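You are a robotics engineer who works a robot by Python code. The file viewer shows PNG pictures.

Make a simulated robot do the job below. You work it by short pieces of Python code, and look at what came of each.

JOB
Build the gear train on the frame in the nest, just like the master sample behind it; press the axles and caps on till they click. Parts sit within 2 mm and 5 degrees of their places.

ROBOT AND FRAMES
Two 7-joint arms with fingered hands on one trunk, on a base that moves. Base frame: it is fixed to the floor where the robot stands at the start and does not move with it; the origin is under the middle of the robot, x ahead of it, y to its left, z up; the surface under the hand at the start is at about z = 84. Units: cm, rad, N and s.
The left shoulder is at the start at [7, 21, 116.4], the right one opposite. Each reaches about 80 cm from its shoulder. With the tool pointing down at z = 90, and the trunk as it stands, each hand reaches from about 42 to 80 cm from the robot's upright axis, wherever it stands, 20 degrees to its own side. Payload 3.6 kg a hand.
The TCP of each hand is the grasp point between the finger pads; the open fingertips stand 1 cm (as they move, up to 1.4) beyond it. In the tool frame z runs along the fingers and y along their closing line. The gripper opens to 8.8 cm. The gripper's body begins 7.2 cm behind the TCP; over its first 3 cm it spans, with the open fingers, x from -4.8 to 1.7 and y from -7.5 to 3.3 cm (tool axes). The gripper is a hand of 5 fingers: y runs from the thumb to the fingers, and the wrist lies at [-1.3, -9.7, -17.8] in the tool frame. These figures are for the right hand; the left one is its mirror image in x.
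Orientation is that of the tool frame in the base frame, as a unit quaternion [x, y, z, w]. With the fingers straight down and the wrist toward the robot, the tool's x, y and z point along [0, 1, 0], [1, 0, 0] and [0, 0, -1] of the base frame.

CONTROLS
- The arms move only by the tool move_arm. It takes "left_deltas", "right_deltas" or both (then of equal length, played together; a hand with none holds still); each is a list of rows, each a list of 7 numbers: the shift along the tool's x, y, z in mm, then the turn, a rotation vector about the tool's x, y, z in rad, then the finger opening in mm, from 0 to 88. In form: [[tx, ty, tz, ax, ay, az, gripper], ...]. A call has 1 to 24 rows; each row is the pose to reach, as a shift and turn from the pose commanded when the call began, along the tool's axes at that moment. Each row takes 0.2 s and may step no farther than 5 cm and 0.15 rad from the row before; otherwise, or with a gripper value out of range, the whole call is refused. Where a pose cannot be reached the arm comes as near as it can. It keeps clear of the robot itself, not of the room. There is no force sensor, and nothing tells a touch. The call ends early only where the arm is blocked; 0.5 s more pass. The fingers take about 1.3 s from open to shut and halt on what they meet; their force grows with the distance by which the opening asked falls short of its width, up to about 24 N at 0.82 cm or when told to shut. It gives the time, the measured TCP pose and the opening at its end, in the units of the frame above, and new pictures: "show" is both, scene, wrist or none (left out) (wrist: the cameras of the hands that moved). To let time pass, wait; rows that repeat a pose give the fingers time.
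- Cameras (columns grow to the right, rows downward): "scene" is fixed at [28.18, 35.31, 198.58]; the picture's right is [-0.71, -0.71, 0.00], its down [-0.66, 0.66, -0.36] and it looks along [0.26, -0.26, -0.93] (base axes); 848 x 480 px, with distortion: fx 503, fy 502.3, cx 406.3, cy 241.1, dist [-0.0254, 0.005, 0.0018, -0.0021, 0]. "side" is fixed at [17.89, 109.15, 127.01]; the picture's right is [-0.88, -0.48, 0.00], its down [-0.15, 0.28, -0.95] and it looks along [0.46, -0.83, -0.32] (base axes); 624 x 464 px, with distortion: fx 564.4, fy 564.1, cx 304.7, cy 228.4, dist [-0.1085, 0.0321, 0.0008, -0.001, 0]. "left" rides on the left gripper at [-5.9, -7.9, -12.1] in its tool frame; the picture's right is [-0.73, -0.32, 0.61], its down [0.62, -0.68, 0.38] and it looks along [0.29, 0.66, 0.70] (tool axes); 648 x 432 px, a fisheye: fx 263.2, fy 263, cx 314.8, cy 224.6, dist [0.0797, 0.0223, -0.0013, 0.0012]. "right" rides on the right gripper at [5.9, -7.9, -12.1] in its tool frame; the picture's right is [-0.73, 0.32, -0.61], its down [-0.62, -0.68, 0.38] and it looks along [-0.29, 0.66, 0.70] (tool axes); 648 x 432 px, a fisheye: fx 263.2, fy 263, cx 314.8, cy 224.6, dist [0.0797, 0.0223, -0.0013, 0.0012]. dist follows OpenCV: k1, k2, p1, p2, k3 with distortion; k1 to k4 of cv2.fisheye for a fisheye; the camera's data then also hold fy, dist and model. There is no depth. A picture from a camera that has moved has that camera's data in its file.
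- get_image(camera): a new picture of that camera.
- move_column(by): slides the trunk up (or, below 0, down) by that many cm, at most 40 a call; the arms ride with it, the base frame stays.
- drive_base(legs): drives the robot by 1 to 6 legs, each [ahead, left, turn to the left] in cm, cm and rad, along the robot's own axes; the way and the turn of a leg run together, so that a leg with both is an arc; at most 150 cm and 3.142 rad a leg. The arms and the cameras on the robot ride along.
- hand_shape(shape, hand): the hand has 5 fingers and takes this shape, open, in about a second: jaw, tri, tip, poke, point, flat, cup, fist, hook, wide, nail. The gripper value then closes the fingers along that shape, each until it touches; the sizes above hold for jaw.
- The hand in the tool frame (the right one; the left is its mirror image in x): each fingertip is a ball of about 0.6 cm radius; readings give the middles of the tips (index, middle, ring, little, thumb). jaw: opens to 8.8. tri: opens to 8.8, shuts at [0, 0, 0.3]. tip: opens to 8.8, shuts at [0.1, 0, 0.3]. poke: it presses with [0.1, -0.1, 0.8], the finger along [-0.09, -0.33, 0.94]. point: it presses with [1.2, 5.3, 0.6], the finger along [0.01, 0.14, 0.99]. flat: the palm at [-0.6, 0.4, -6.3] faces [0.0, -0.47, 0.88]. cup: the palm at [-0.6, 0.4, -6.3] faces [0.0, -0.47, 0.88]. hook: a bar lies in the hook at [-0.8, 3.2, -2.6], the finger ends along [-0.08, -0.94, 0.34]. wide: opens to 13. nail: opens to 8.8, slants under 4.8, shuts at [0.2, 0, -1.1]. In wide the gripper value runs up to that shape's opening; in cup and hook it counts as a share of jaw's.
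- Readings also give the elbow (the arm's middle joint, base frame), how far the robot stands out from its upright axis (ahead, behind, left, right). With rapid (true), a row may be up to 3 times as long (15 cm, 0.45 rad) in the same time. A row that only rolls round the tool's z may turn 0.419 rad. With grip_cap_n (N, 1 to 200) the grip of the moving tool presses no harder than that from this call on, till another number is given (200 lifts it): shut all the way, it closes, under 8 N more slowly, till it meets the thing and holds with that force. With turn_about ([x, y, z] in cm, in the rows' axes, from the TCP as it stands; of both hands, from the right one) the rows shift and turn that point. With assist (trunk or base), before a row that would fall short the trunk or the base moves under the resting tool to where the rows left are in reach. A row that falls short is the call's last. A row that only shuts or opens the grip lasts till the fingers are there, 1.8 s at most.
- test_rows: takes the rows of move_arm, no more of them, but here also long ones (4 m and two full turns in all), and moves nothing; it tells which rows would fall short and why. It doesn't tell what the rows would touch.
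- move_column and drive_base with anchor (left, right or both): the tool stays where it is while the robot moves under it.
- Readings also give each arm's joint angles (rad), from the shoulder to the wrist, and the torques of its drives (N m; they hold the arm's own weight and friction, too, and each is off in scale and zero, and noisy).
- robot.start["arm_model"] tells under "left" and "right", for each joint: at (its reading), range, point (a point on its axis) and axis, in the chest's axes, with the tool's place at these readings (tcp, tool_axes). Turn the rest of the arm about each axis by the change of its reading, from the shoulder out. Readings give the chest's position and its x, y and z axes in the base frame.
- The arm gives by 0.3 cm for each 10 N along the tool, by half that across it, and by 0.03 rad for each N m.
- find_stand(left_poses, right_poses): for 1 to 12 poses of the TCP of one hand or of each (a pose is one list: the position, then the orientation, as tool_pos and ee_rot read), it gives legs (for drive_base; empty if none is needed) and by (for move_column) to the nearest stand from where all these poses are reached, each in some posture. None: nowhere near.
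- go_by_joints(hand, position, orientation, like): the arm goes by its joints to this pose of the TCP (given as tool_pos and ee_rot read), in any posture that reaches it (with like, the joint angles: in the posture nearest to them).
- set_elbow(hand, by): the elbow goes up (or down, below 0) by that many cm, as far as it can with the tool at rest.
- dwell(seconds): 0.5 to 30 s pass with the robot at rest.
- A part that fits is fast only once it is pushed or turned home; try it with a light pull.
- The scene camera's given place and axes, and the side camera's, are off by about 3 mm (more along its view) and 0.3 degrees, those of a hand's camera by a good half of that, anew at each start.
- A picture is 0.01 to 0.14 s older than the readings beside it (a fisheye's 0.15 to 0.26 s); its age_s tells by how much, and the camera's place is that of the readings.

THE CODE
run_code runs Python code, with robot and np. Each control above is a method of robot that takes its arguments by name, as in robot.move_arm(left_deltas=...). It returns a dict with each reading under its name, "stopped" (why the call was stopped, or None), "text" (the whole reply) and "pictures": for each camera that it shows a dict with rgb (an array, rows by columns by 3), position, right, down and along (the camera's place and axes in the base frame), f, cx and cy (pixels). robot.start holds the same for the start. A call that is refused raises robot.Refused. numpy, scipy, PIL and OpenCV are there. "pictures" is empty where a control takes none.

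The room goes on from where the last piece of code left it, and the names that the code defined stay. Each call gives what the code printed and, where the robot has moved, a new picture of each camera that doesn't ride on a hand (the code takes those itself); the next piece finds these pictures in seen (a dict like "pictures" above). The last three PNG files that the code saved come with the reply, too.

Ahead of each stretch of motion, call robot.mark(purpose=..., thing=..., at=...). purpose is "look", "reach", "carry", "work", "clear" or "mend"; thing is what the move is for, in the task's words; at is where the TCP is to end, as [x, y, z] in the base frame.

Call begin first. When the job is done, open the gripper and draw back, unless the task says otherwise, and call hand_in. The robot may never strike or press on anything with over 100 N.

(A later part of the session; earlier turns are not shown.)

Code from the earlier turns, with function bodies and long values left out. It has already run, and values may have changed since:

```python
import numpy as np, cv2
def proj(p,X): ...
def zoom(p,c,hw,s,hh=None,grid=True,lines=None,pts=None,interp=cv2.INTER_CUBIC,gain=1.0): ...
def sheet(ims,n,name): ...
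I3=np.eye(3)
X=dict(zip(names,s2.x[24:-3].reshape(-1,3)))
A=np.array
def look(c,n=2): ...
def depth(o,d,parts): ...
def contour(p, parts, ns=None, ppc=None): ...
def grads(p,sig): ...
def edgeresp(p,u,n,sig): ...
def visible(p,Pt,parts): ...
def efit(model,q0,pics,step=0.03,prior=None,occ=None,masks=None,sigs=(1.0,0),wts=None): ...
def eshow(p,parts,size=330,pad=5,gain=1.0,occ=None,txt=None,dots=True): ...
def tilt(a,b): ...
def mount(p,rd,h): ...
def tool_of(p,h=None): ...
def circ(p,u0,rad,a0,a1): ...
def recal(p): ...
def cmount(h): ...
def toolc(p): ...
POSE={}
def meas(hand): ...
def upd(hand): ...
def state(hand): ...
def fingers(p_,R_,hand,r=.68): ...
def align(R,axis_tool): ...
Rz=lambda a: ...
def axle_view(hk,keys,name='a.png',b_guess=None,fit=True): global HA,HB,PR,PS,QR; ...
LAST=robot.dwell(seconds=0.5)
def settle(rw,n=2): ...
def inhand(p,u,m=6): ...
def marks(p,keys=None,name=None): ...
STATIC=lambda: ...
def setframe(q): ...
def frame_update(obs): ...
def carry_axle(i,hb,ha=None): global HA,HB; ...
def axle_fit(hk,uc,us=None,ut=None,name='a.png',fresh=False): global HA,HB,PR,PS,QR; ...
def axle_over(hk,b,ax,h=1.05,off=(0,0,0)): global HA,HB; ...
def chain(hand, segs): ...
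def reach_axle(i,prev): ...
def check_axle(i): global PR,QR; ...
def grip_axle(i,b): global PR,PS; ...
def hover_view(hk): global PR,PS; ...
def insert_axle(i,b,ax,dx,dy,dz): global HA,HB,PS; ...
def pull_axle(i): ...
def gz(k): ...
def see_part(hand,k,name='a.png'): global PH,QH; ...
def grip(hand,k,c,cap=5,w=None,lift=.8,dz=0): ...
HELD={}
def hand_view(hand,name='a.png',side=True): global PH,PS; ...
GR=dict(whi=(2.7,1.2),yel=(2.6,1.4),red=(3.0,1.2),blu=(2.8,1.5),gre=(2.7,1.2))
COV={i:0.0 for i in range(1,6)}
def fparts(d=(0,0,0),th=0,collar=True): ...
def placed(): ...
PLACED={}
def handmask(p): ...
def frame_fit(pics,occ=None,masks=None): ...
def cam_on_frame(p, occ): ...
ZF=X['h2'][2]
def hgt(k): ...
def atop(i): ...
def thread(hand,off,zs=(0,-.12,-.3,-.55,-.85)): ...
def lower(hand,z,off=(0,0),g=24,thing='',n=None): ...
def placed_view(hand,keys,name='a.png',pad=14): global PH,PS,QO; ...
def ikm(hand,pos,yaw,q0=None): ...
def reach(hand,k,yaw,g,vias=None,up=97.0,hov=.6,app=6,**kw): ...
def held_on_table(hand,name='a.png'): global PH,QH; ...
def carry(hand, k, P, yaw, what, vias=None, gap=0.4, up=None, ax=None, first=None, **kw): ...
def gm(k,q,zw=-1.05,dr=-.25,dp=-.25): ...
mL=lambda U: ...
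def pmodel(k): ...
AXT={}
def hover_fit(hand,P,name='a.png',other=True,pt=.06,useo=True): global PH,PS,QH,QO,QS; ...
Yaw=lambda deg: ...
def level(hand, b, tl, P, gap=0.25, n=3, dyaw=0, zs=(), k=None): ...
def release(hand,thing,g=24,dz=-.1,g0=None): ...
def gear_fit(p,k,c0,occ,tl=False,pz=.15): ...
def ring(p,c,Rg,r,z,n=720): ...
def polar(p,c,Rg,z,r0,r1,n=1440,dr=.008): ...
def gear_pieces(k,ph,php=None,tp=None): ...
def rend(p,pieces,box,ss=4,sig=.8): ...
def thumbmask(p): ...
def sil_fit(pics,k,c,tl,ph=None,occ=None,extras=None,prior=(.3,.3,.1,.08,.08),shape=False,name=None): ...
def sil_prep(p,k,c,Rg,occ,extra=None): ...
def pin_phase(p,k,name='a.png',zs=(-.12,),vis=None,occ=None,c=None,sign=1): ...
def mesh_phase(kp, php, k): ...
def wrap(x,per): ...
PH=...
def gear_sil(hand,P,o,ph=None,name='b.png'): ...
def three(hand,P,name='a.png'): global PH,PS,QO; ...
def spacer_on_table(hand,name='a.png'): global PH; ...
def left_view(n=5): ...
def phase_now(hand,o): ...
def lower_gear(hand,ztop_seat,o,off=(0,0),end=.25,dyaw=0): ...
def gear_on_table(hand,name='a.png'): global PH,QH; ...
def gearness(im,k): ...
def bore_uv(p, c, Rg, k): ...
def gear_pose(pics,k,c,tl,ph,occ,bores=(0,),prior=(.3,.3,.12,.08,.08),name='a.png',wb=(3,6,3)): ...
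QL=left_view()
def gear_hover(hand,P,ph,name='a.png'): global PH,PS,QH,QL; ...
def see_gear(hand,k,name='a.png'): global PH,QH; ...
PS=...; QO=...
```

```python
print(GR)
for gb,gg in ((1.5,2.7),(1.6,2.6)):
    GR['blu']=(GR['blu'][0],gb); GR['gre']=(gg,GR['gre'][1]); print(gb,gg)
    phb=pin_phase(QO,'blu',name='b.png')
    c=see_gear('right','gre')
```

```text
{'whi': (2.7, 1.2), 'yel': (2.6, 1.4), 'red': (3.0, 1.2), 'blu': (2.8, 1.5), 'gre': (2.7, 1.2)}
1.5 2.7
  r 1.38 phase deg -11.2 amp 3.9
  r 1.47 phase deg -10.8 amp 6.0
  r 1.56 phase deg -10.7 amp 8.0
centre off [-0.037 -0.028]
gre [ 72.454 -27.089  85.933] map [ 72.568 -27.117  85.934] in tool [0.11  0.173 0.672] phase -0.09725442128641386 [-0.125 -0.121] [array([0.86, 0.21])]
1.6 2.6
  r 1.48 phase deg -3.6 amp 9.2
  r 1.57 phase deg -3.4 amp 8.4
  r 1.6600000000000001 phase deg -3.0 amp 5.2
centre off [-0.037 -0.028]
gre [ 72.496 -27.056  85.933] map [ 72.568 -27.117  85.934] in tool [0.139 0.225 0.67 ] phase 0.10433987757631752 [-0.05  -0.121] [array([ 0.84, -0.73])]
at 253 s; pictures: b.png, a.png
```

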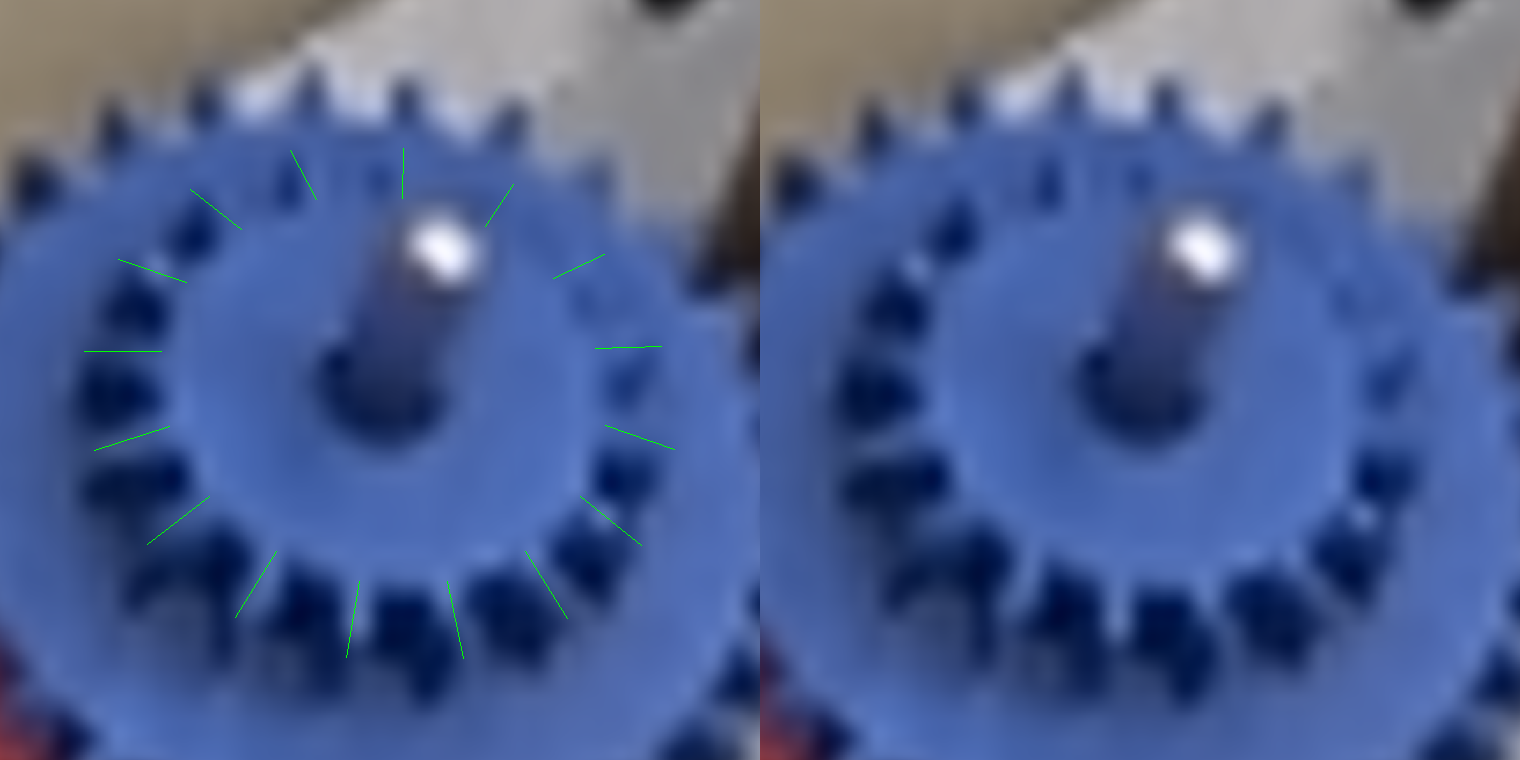

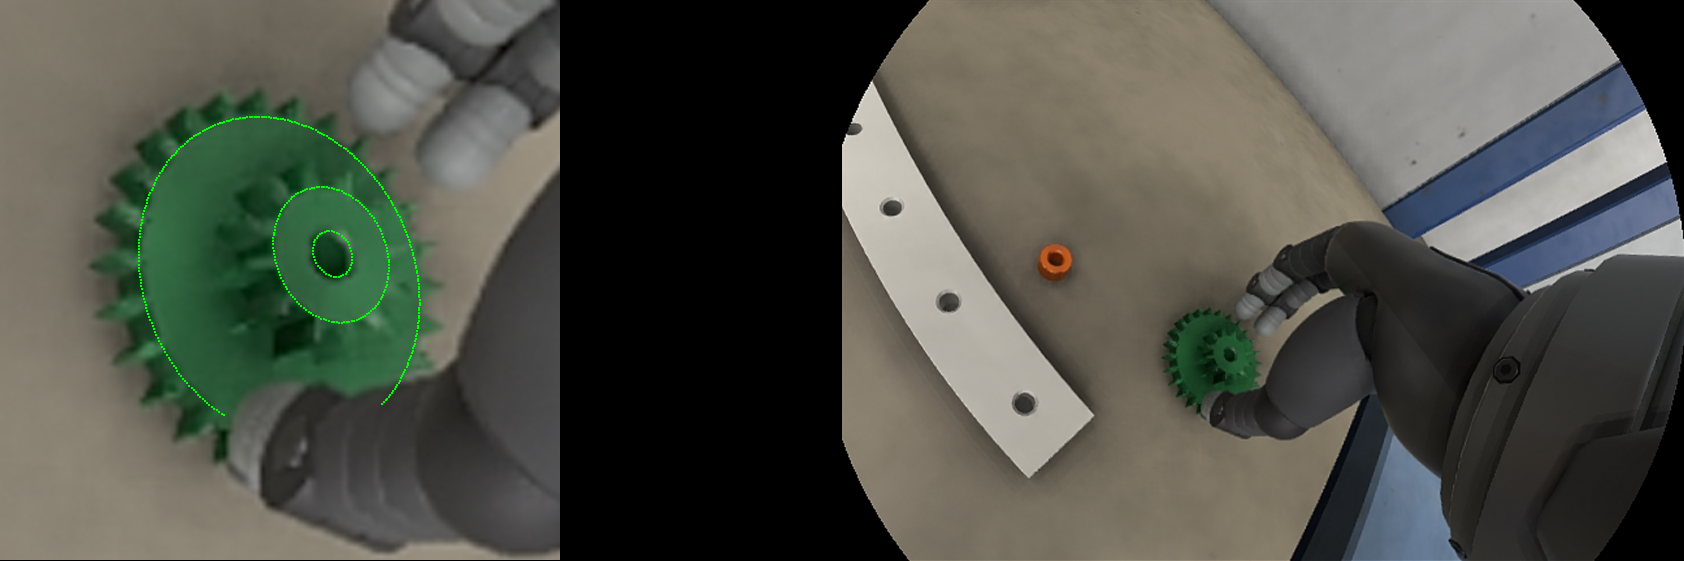

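```python
GC=A([0.03,0.08,0])
grip('right','gre',c+[-.02,-.02,0],cap=4,w=33,dz=0.05)
def gear_on_table(hand,name='a.png'):
    global PH,QH
    k,ct=HELD[hand][:2]; PH=look(hand,3); QH=PH
    p_,R_=toolc(QH); occ=fingers(p_,R_,hand); c0=p_+R_@ct; c0[2]=X[k][2]
    c1,q=sil_fit([QH],k,c0,(0,0),occ=occ,prior=(.3,.3,.005,.002,.002))
    c1,tl,ph,ex,res=gear_pose([QH],k,c1,(0,0),q[5],occ,prior=(.3,.3,.005,.03,.03),name=name)
    print('held',R_.T@(c1-p_),tl,ph,ex,res)
    HELD[hand]=(k,R_.T@(c1-p_)); AXT[hand]=R_.T@A([0,0,1.]); return ph
ph0=gear_on_table('right')
```

```text
t255.3 right pos [ 72.535 -26.976  85.864] rd [72.57, -26.98, 85.96] yaw 9.9 z [ 0.003 -0.003 -1.   ] open 2.06 tips [0.67, 1.61, 0.42] [-0.78, 1.71, 0.33] [0.0, -1.8, 0.31] q [1.496, 1.173, -2.059, 1.36, 1.468, -0.379, 0.274] tq [10.7, 1.15, 5.32, -1.6, 0.11, 0.52, 0.45] chest [11.64, 11.26, 121.3] 
held at ('gre', array([-0.088, -0.075, -0.069]))
held [-0.011 -0.092 -0.132] [ 0.016 -0.056] 0.11894835204780509 [-0.095 -0.17 ] [array([ 0.72, -0.4 ])]
at 255 s; pictures: scene, side, a.png
```

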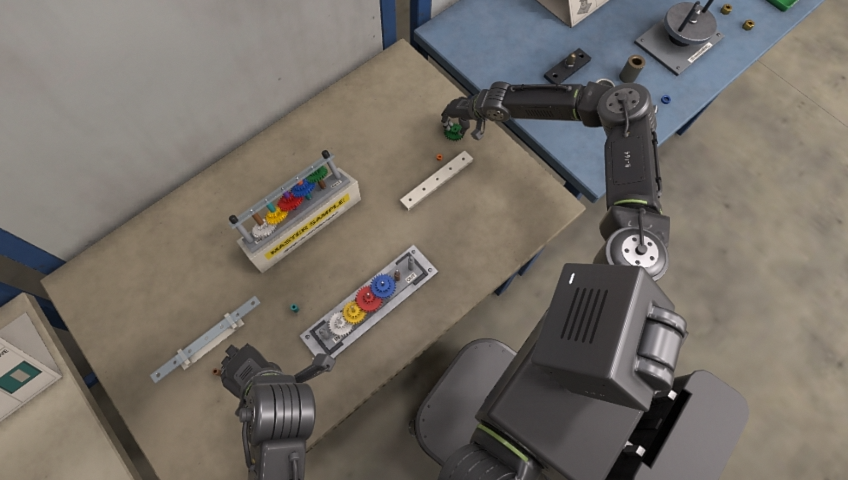

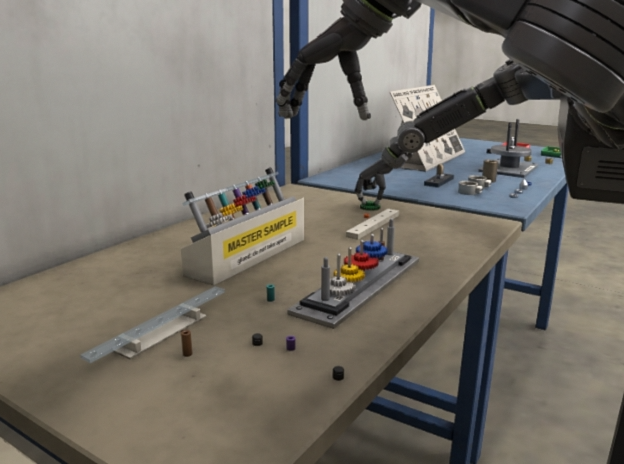

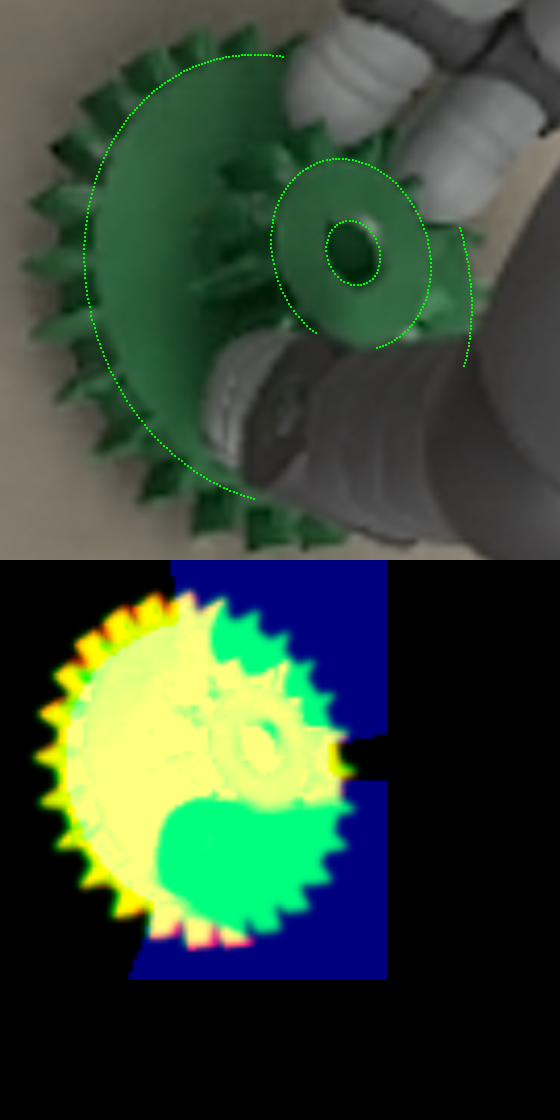

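```python
HELD['right']=('gre',A([-.06,-.05,-.08]))
yaw0=9.9; w,per=mesh_phase('blu',phb,'gre'); yaw=28+np.degrees(wrap(w-ph0-np.radians(28-yaw0),per)); print(yaw)
if carry('right','gre',atop(5),yaw,'green gear onto axle 5',vias=[[60,0]],first=93,gap=.45,v0=.6,acc=.75):
    o=gear_hover('right',atop(5),None); print('phase err',np.degrees(wrap(o['all'][0][5]-w,per)))
```

```text
25.36818449299724
19 rows
t260.2 right pos [53.861 12.573 95.211] rd [53.88, 12.51, 95.25] yaw 25.2 z [-0.002  0.003 -1.   ] open 2.05 tips [0.77, 1.53, 0.34] [-0.71, 1.59, 0.34] [-0.12, -1.82, 0.29] q [1.58, 0.62, -1.885, 2.281, 0.702, -1.255, 1.555] tq [11.61, 0.94, 5.22, 0.26, -0.44, 0.16, 0.43] chest [11.77, 11.43, 121.15] 
 cam on frame [-0.044 -0.06   0.123]
 pnp left [ 0.003  0.052 -0.004  0.328 -0.016 -0.061] rms 0.03 4
top in tool [-0.044 -0.028  0.005] tilt [ 0.023 -0.073] bottom [ 0.038 -0.04   0.475] phase 0.1995627088046734 [-0.147 -0.18  -0.182 -0.093 -0.077 -0.   ] [array([ 0.2 , -0.05]), array([-0.01, -0.41])]
phase err 2.9968317634870876
at 260 s; pictures: scene, side, a.png
```

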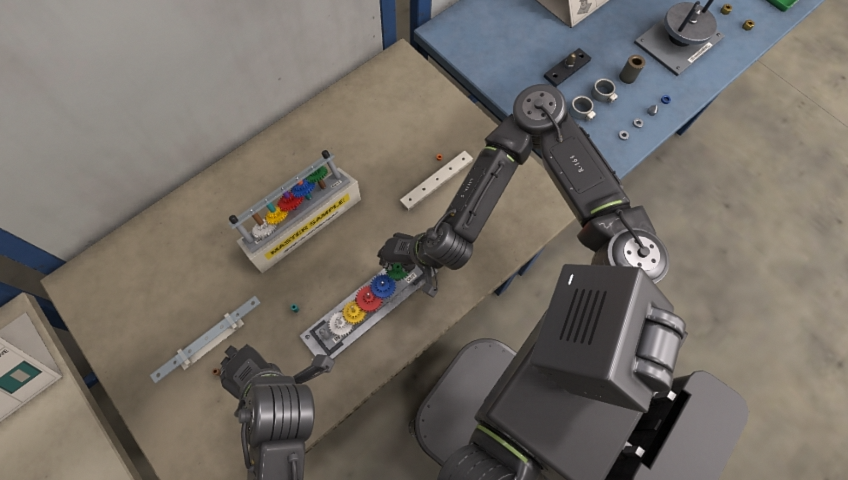

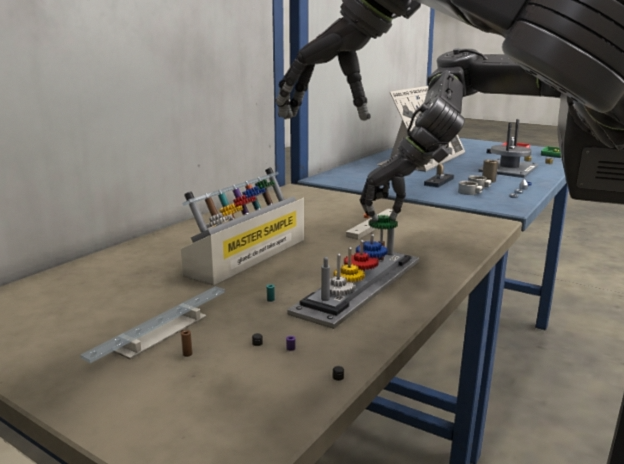

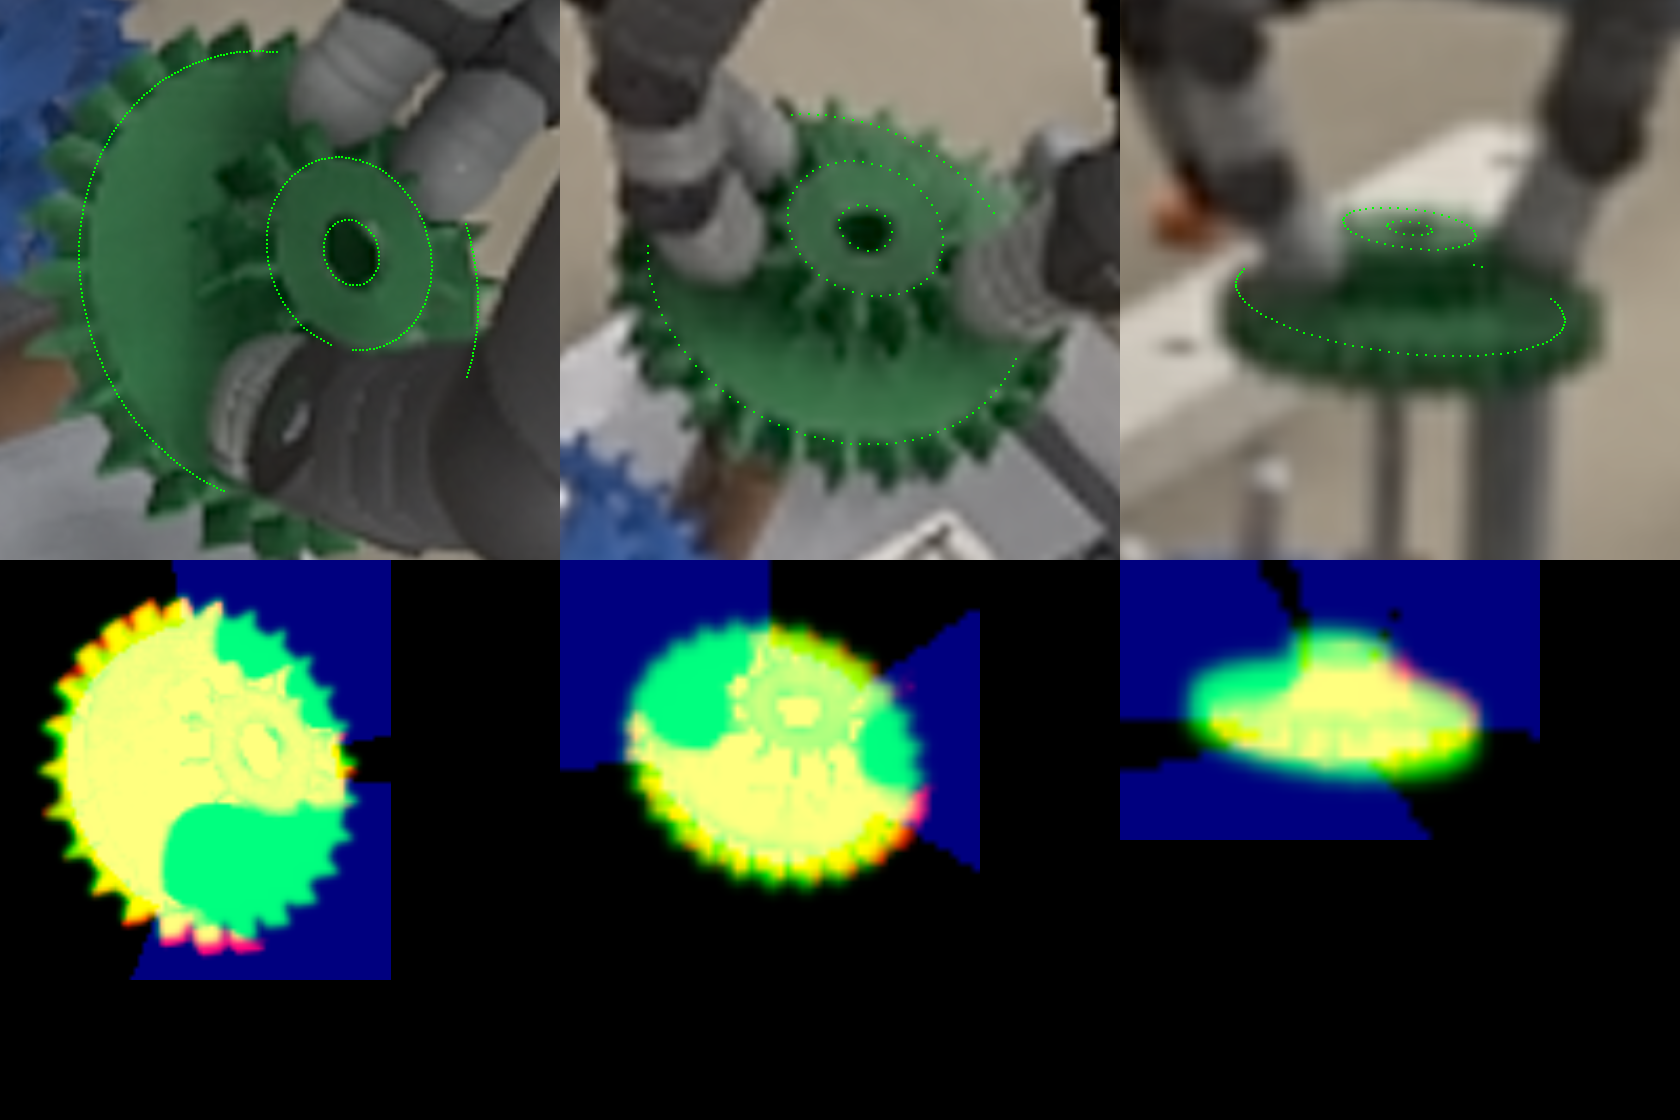

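```python
p_,R_=toolc(QH); occ=fingers(p_,R_,'right'); c0=o['all'][1]+tilt(*o['all'][0][3:5])@A([0,0,1.8])
print('top-rod',c0-atop(5))
for pics in ([QH],[QH,QL],[QH,QL,PS]):
  for dr in (-.245,-.3):
    m=lambda q:[(c0+q[:3],tilt(q[3],q[4]),[(.94,-1.1,0,.32,'ti'),(2.6+dr,-1.8,-1.1,0,'t')])]
    q=efit(m,[0,0,0,.02,-.02],pics,step=[.04,.04,.03,.02,.02],prior=[.08,.08,.08,.08,.08],occ=occ,sigs=(.7,0))
    print(len(pics),dr,q,'bottom',c0+q[:3]+tilt(q[3],q[4])@A([0,0,-1.8])-atop(5))
mm=[(c0,tilt(.02,0),pmodel('gre')),(atop(5),I3,[(.3,-2.8,-.3,0,'s')])]
sheet([eshow(p,mm,560,pad=8,gain=1.6,occ=occ) for p in (QH,QL,PS)],3,'a.png')
```

```text
top-rod [-0.092 -0.081  2.27 ]
1 -0.245 [ 0.156 -0.031 -0.096  0.015 -0.032] bottom [ 0.122 -0.085  0.375]
1 -0.3 [ 0.019  0.007  0.071  0.018 -0.048] bottom [ 0.013 -0.041  0.543]
2 -0.245 [ 0.068 -0.027  0.027  0.004 -0.014] bottom [ 0.    -0.101  0.498]
2 -0.3 [ 0.005  0.019  0.084 -0.002 -0.039] bottom [-0.017 -0.066  0.556]
3 -0.245 [ 0.067 -0.024  0.034  0.004 -0.014] bottom [-0.    -0.098  0.504]
3 -0.3 [ 0.016  0.016  0.068  0.005 -0.048] bottom [ 0.01  -0.056  0.54 ]
at 260 s; pictures: a.png
```

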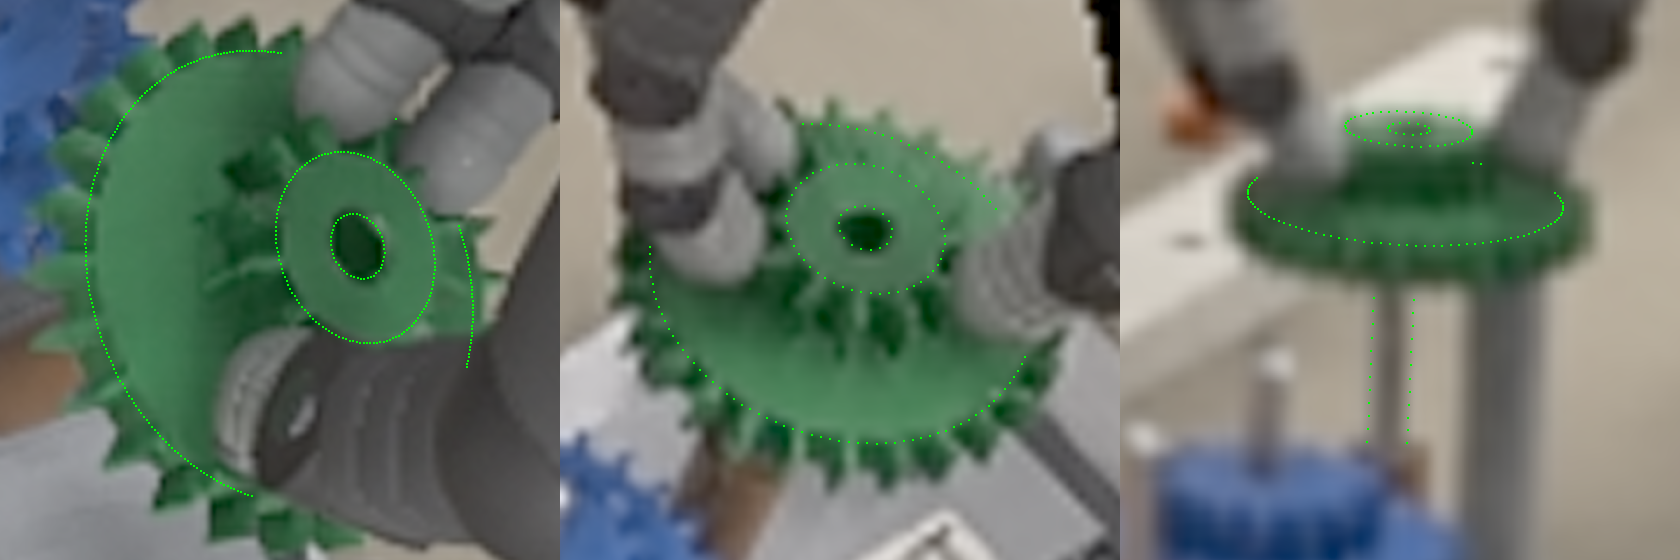

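```python
level('right',atop(5)+[-.0,-.13,.5],(.005,-.015),atop(5),gap=.2,n=2,dyaw=-2.5)
def gear_edge(hand,P,name='a.png'):
    global PH,PS,QH,QL
    k,ct=HELD[hand][:2]; PH=look(hand,3); PS=look('side',3); p_,R_=toolc(PH); occ=fingers(p_,R_,hand)
    QH=cam_on_frame(PH,occ+[(p_+R_@ct,I3,pmodel(k)+[(GR[k][0]+.25,-1.85,-1.1,0)])]); p_,R_=toolc(QH); POSE[hand]=(p_,R_); occ=fingers(p_,R_,hand); QL=left_view()
    c0=p_+R_@ct; m=lambda q:[(c0+q[:3],tilt(q[3],q[4]),pmodel(k))]
    for pics in ([QH,QL],[QH,QL,PS]):
        q=efit(m,[0,0,0,0,0],pics,step=[.04,.04,.03,.02,.02],prior=[.08,.08,.05,.06,.06],occ=occ,sigs=(.7,0)); b=c0+q[:3]+tilt(q[3],q[4])@A([0,0,-1.8])
        print(len(pics),q,'bottom',b-P)
    sheet([eshow(p,m(q)+[(A(P),I3,[(.3,-2.8,-.3,0,'s')])],560,pad=8,gain=1.6,occ=occ) for p in (QH,QL,PS)],3,name)
    return {'all':(q,b)}
o=gear_edge('right',atop(5))
```

```text
t261.0 right pos [53.807 12.663 94.955] rd [53.8, 12.64, 94.91] yaw 23.2 z [-0.013 -0.006 -1.   ] open 2.05 tips [0.77, 1.53, 0.34] [-0.71, 1.59, 0.34] [-0.12, -1.82, 0.29] q [1.616, 0.581, -1.934, 2.262, 0.716, -1.253, 1.62] tq [11.78, 0.07, 5.3, -0.36, -0.4, -0.02, 0.5] chest [11.6, 11.51, 121.38] 
 cam on frame [ 0.084 -0.091 -0.037]
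 pnp left [-0.001  0.054  0.009  0.329  0.028 -0.059] rms 0.04 4
2 [ 0.002  0.032  0.005 -0.008  0.002] bottom [ 0.059 -0.091  0.144]
3 [ 0.021  0.031 -0.025 -0.007 -0.005] bottom [ 0.09  -0.092  0.114]
at 261 s; pictures: scene, side, a.png
```

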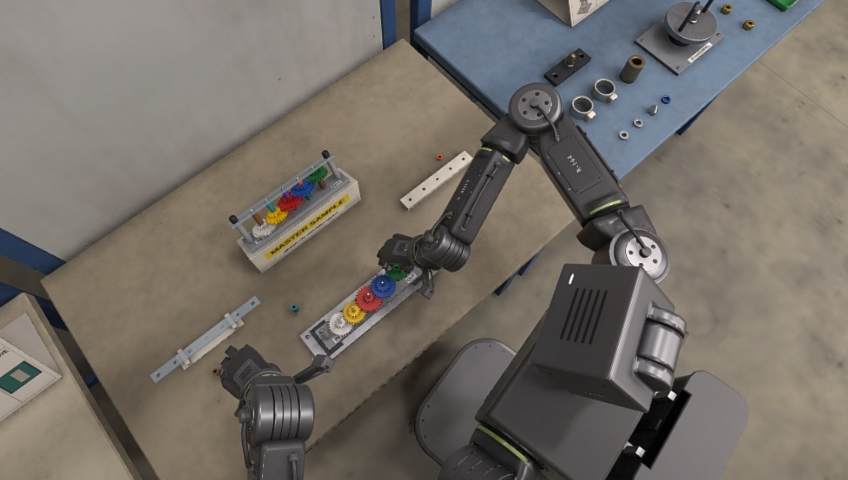

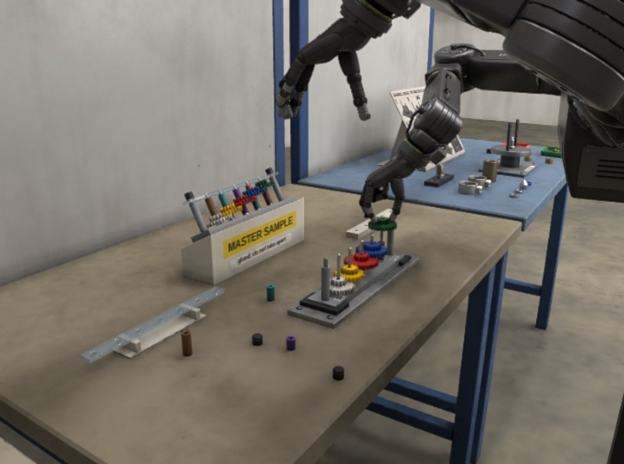

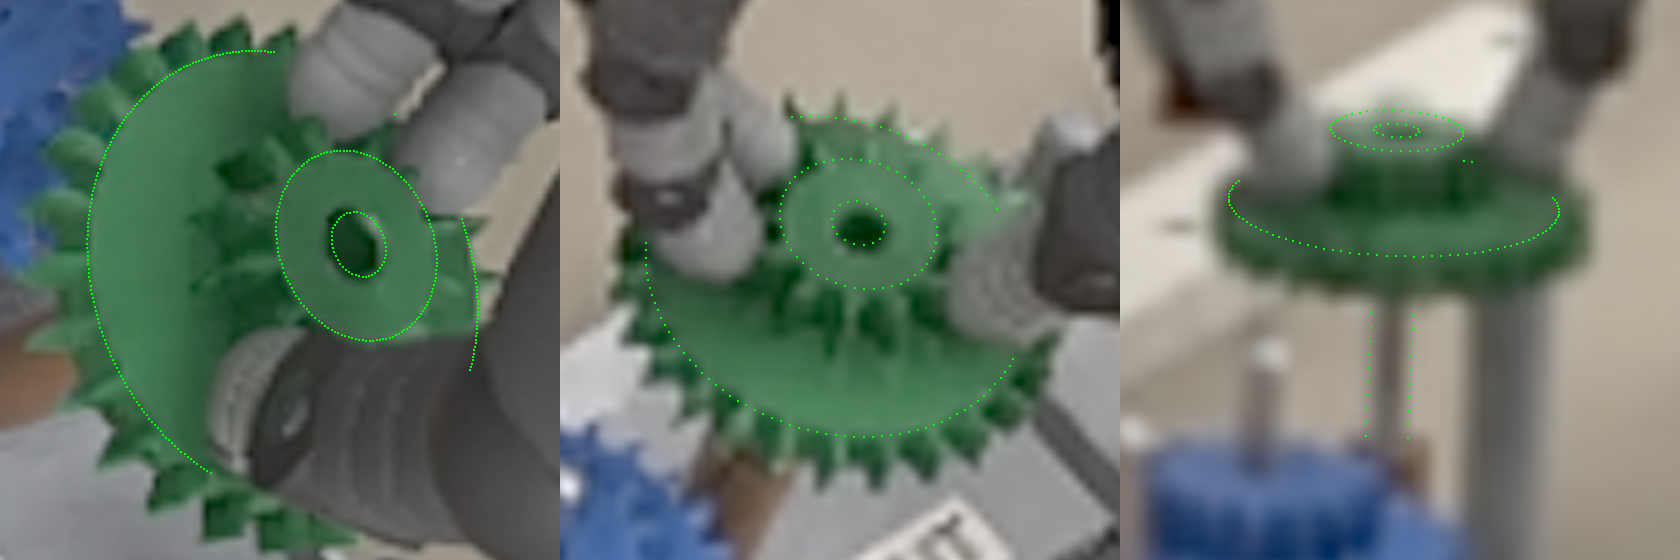

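```python
thread('right',[.04,-.12],zs=(0,-.1,-.25,-.45,-.68))
o=gear_edge('right',atop(5))
```

```text
t262.7 right pos [53.903 12.932 94.279] rd [54.01, 12.79, 94.33] yaw 23.2 z [-0.013 -0.005 -1.   ] open 2.05 tips [0.77, 1.53, 0.34] [-0.71, 1.59, 0.34] [-0.03, -1.81, 0.29] q [1.602, 0.569, -1.951, 2.248, 0.689, -1.244, 1.634] tq [12.16, 0.63, 5.2, 0.13, -0.33, 0.08, 0.47] chest [11.68, 11.52, 121.65] 
 cam on frame [ 0.103 -0.256  0.04 ]
 pnp left [ 0.011  0.058  0.019  0.306 -0.005 -0.062] rms 0.07 4
2 [-0.005  0.069  0.003 -0.009 -0.006] bottom [ 0.106  0.128 -0.519]
3 [-0.007  0.062 -0.006 -0.    -0.018] bottom [ 0.126  0.137 -0.528]
at 263 s; pictures: scene, side, a.png
```

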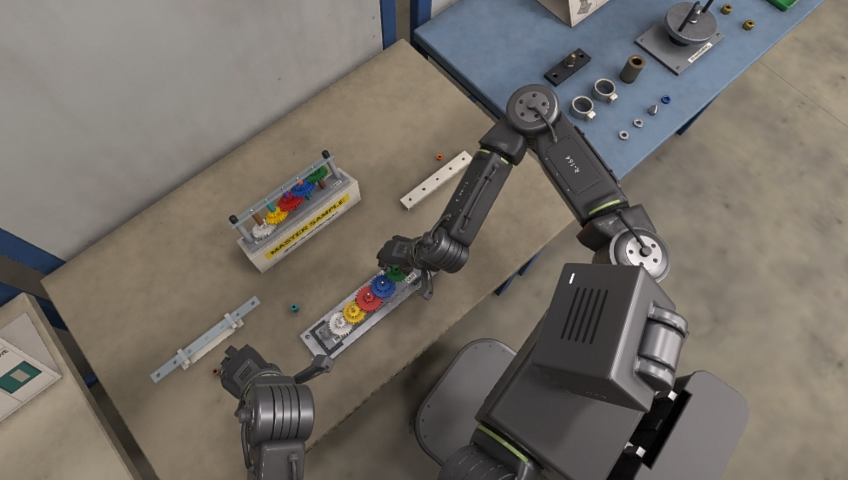

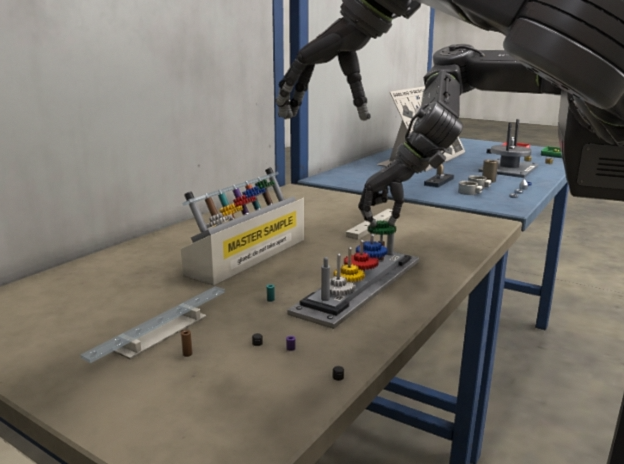

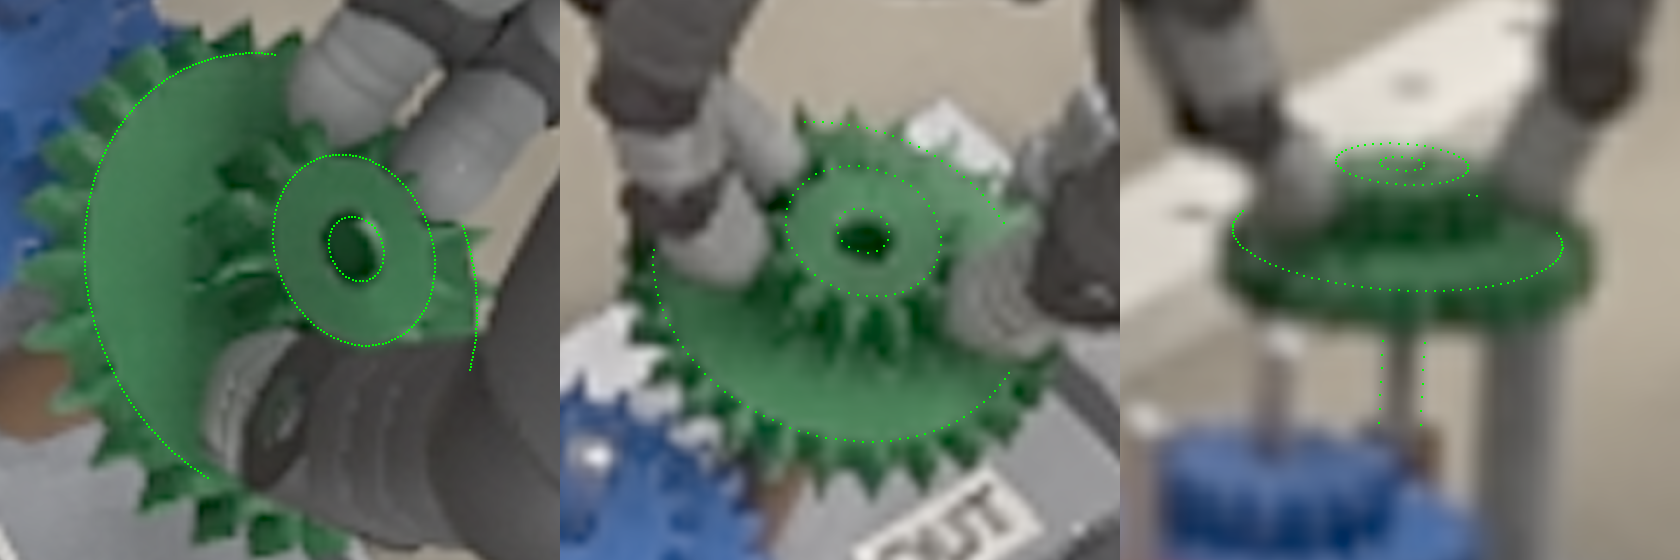

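```python
q,b=o['all']; p_,R_=toolc(QH); occ=fingers(p_,R_,'right'); c0=b+tilt(q[3],q[4])@A([0,0,1.8])
c1,q1=sil_fit([QH],'gre',c0,(0,0),occ=occ,prior=(.01,.01,.01,.005,.005))
c1,tl,ph,ex,res=gear_pose([QH,QL],'gre',c0,(0,-.01),q1[5],occ,bores=(0,),prior=(.01,.01,.01,.005,.005),name='b.png')
e=np.degrees(wrap(ph-w,per)); print('phase err',e,np.degrees(wrap(q1[5]-w,per)),ex)
lower_gear('right',ZF+.2+3.6+1.8,o,off=(.06,.08),dyaw=-e if abs(e)>1.5 else 0)
three('right',X['h5']+[0,0,5])
```

```text
phase err -1.5126917383277931 -6.833728787362338 [-0.14  -0.162 -0.192 -0.096]
t264.3 right pos [53.831 12.691 92.277] rd [53.77, 12.64, 92.16] yaw 24.2 z [-0.013 -0.007 -1.   ] open 2.05 tips [0.77, 1.53, 0.34] [-0.85, 1.61, 0.29] [0.0, -1.67, 0.24] q [1.553, 0.571, -1.976, 2.227, 0.625, -1.22, 1.63] tq [11.61, 0.98, 5.01, 0.59, -0.4, 0.06, 0.51] chest [11.68, 11.52, 121.65]
at 264 s; pictures: scene, side, b.png, a.png
```

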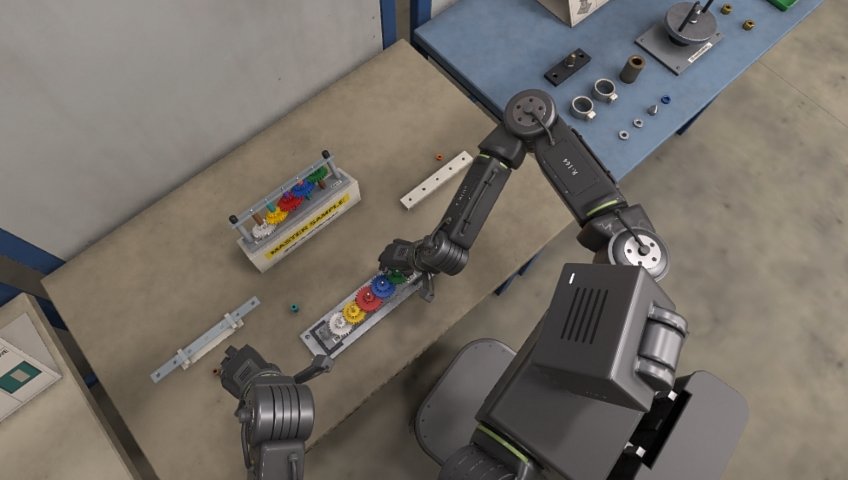

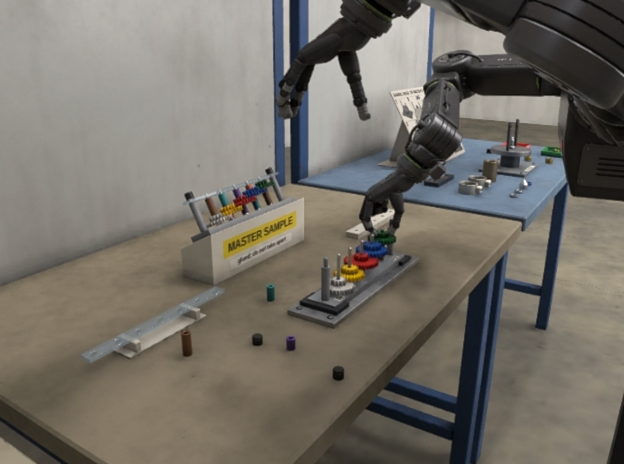

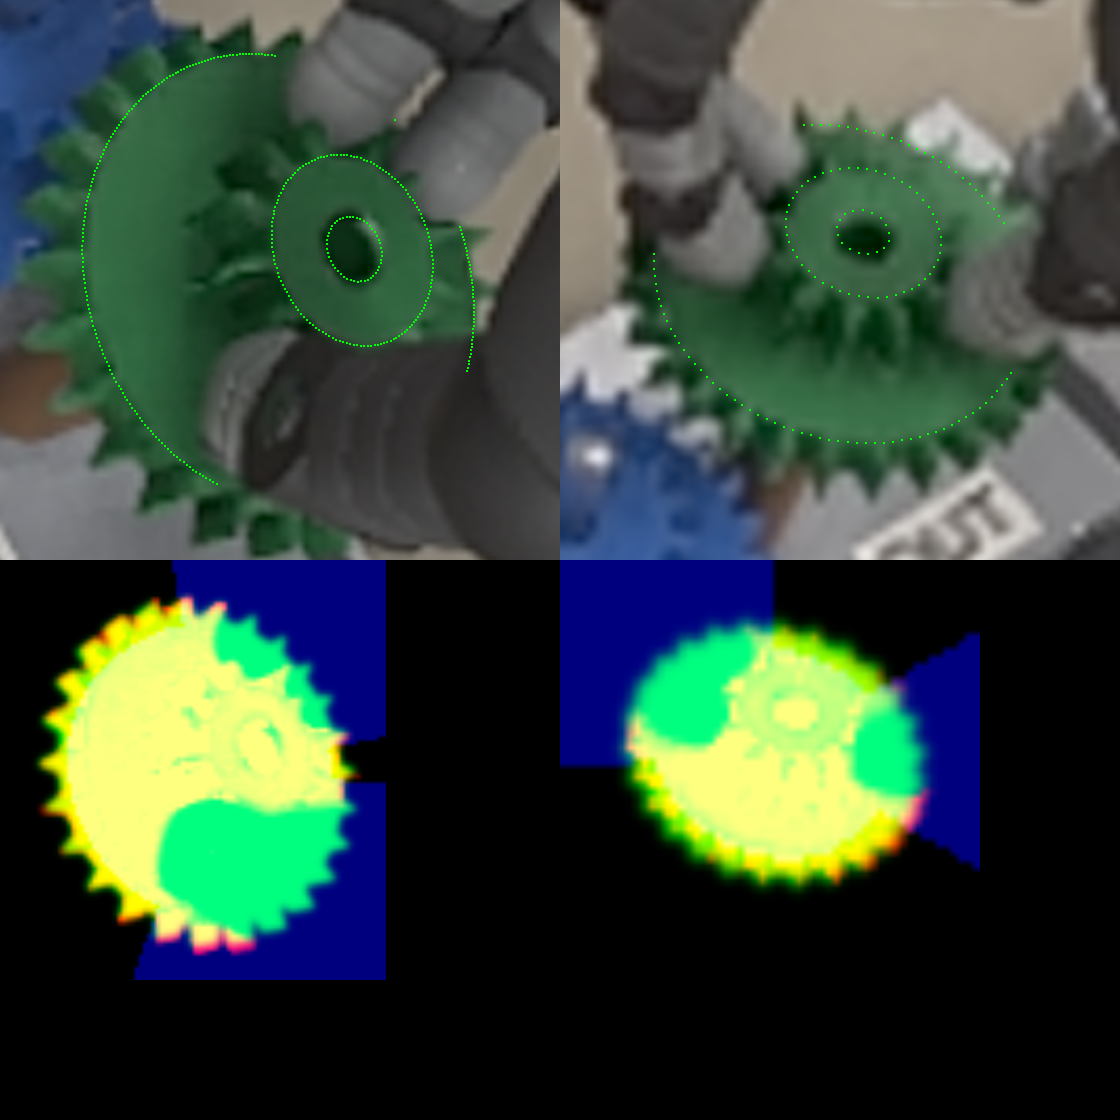

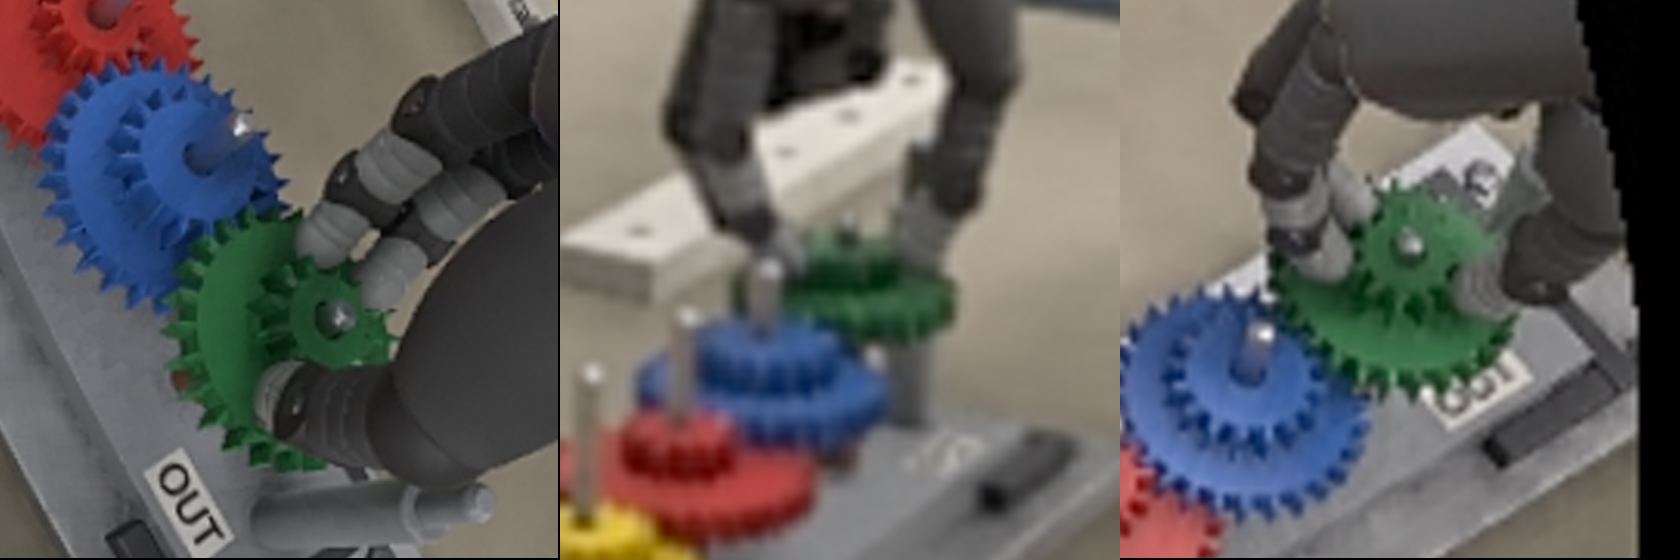

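```python
release('right','green gear on axle 5',g=35,dz=-.1,g0=24)
PLACED['gre']=(5,3.8); COV[5]=5.6
placed_view('right',['gre'],pad=8,name='a.png')
```

```text
t265.9 right pos [53.839 12.725 92.113] rd [53.86, 12.73, 92.07] yaw 24.2 z [-0.015 -0.006 -1.   ] open 3.38 tips [0.82, 2.3, 0.28] [-0.68, 2.35, 0.41] [0.0, -2.4, 0.31] q [1.55, 0.569, -1.977, 2.224, 0.623, -1.218, 1.628] tq [12.26, 0.4, 5.05, 0.4, -0.32, 0.04, 0.47] chest [11.68, 11.52, 121.65]
at 266 s; pictures: scene, side, a.png
```

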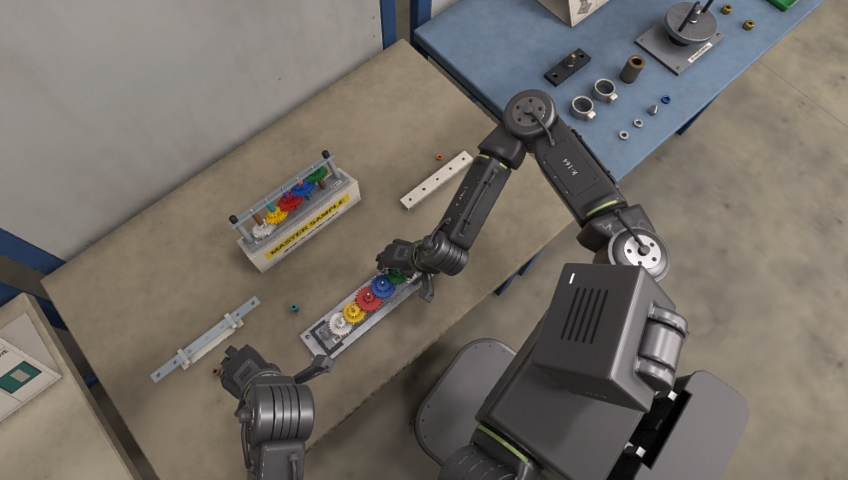

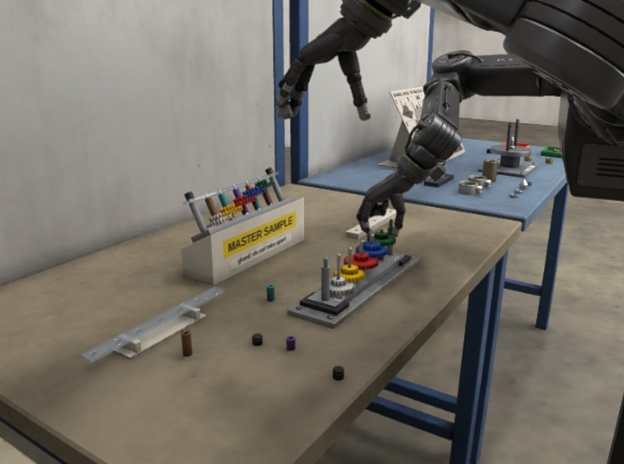

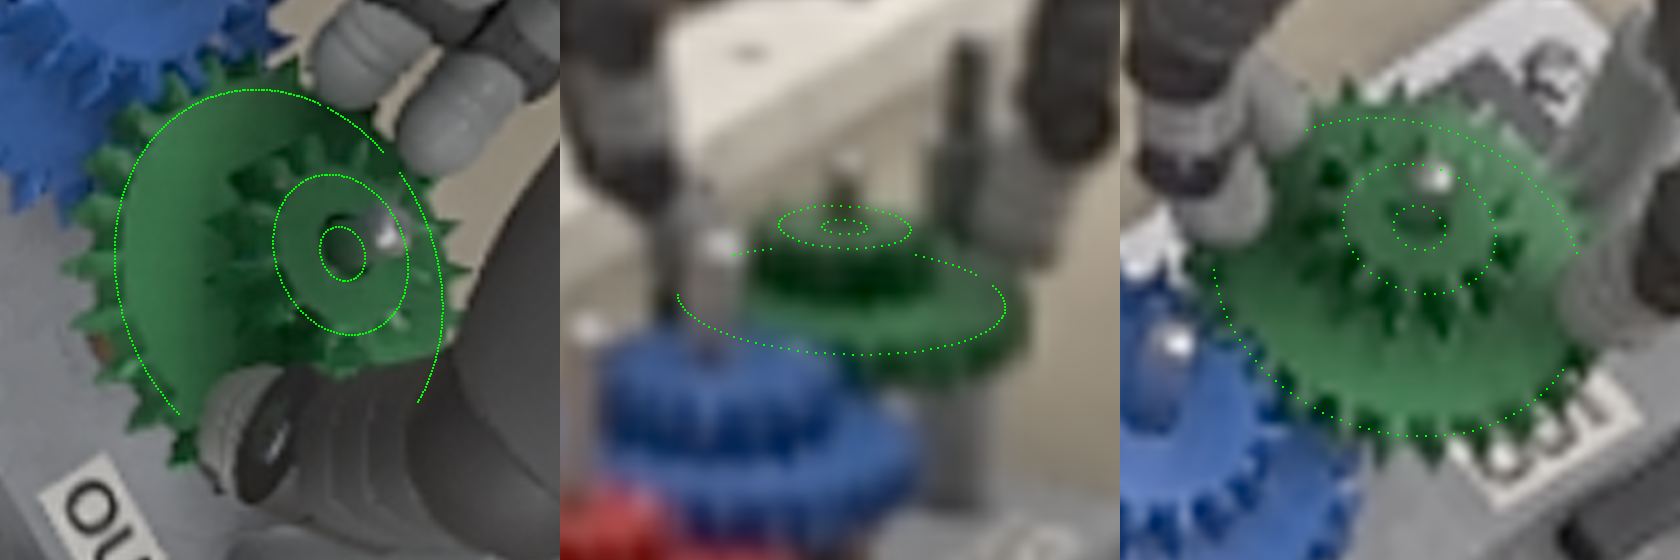

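```python
PC=look('scene',4)
u=proj(PC,X['orB']); 
L=[proj(PC,A([[x,-26,85.5],[x,0,85.5]])) for x in (64,65,66,67,68)]
sheet([zoom(PC,(440,175),45,10,45,lines=L,gain=1.1)],1,'a.png'); print(X['orB'],u)
```

```text
[ 69.953 -18.542  85.02 ] [439.035 156.351]
at 266 s; pictures: a.png
```

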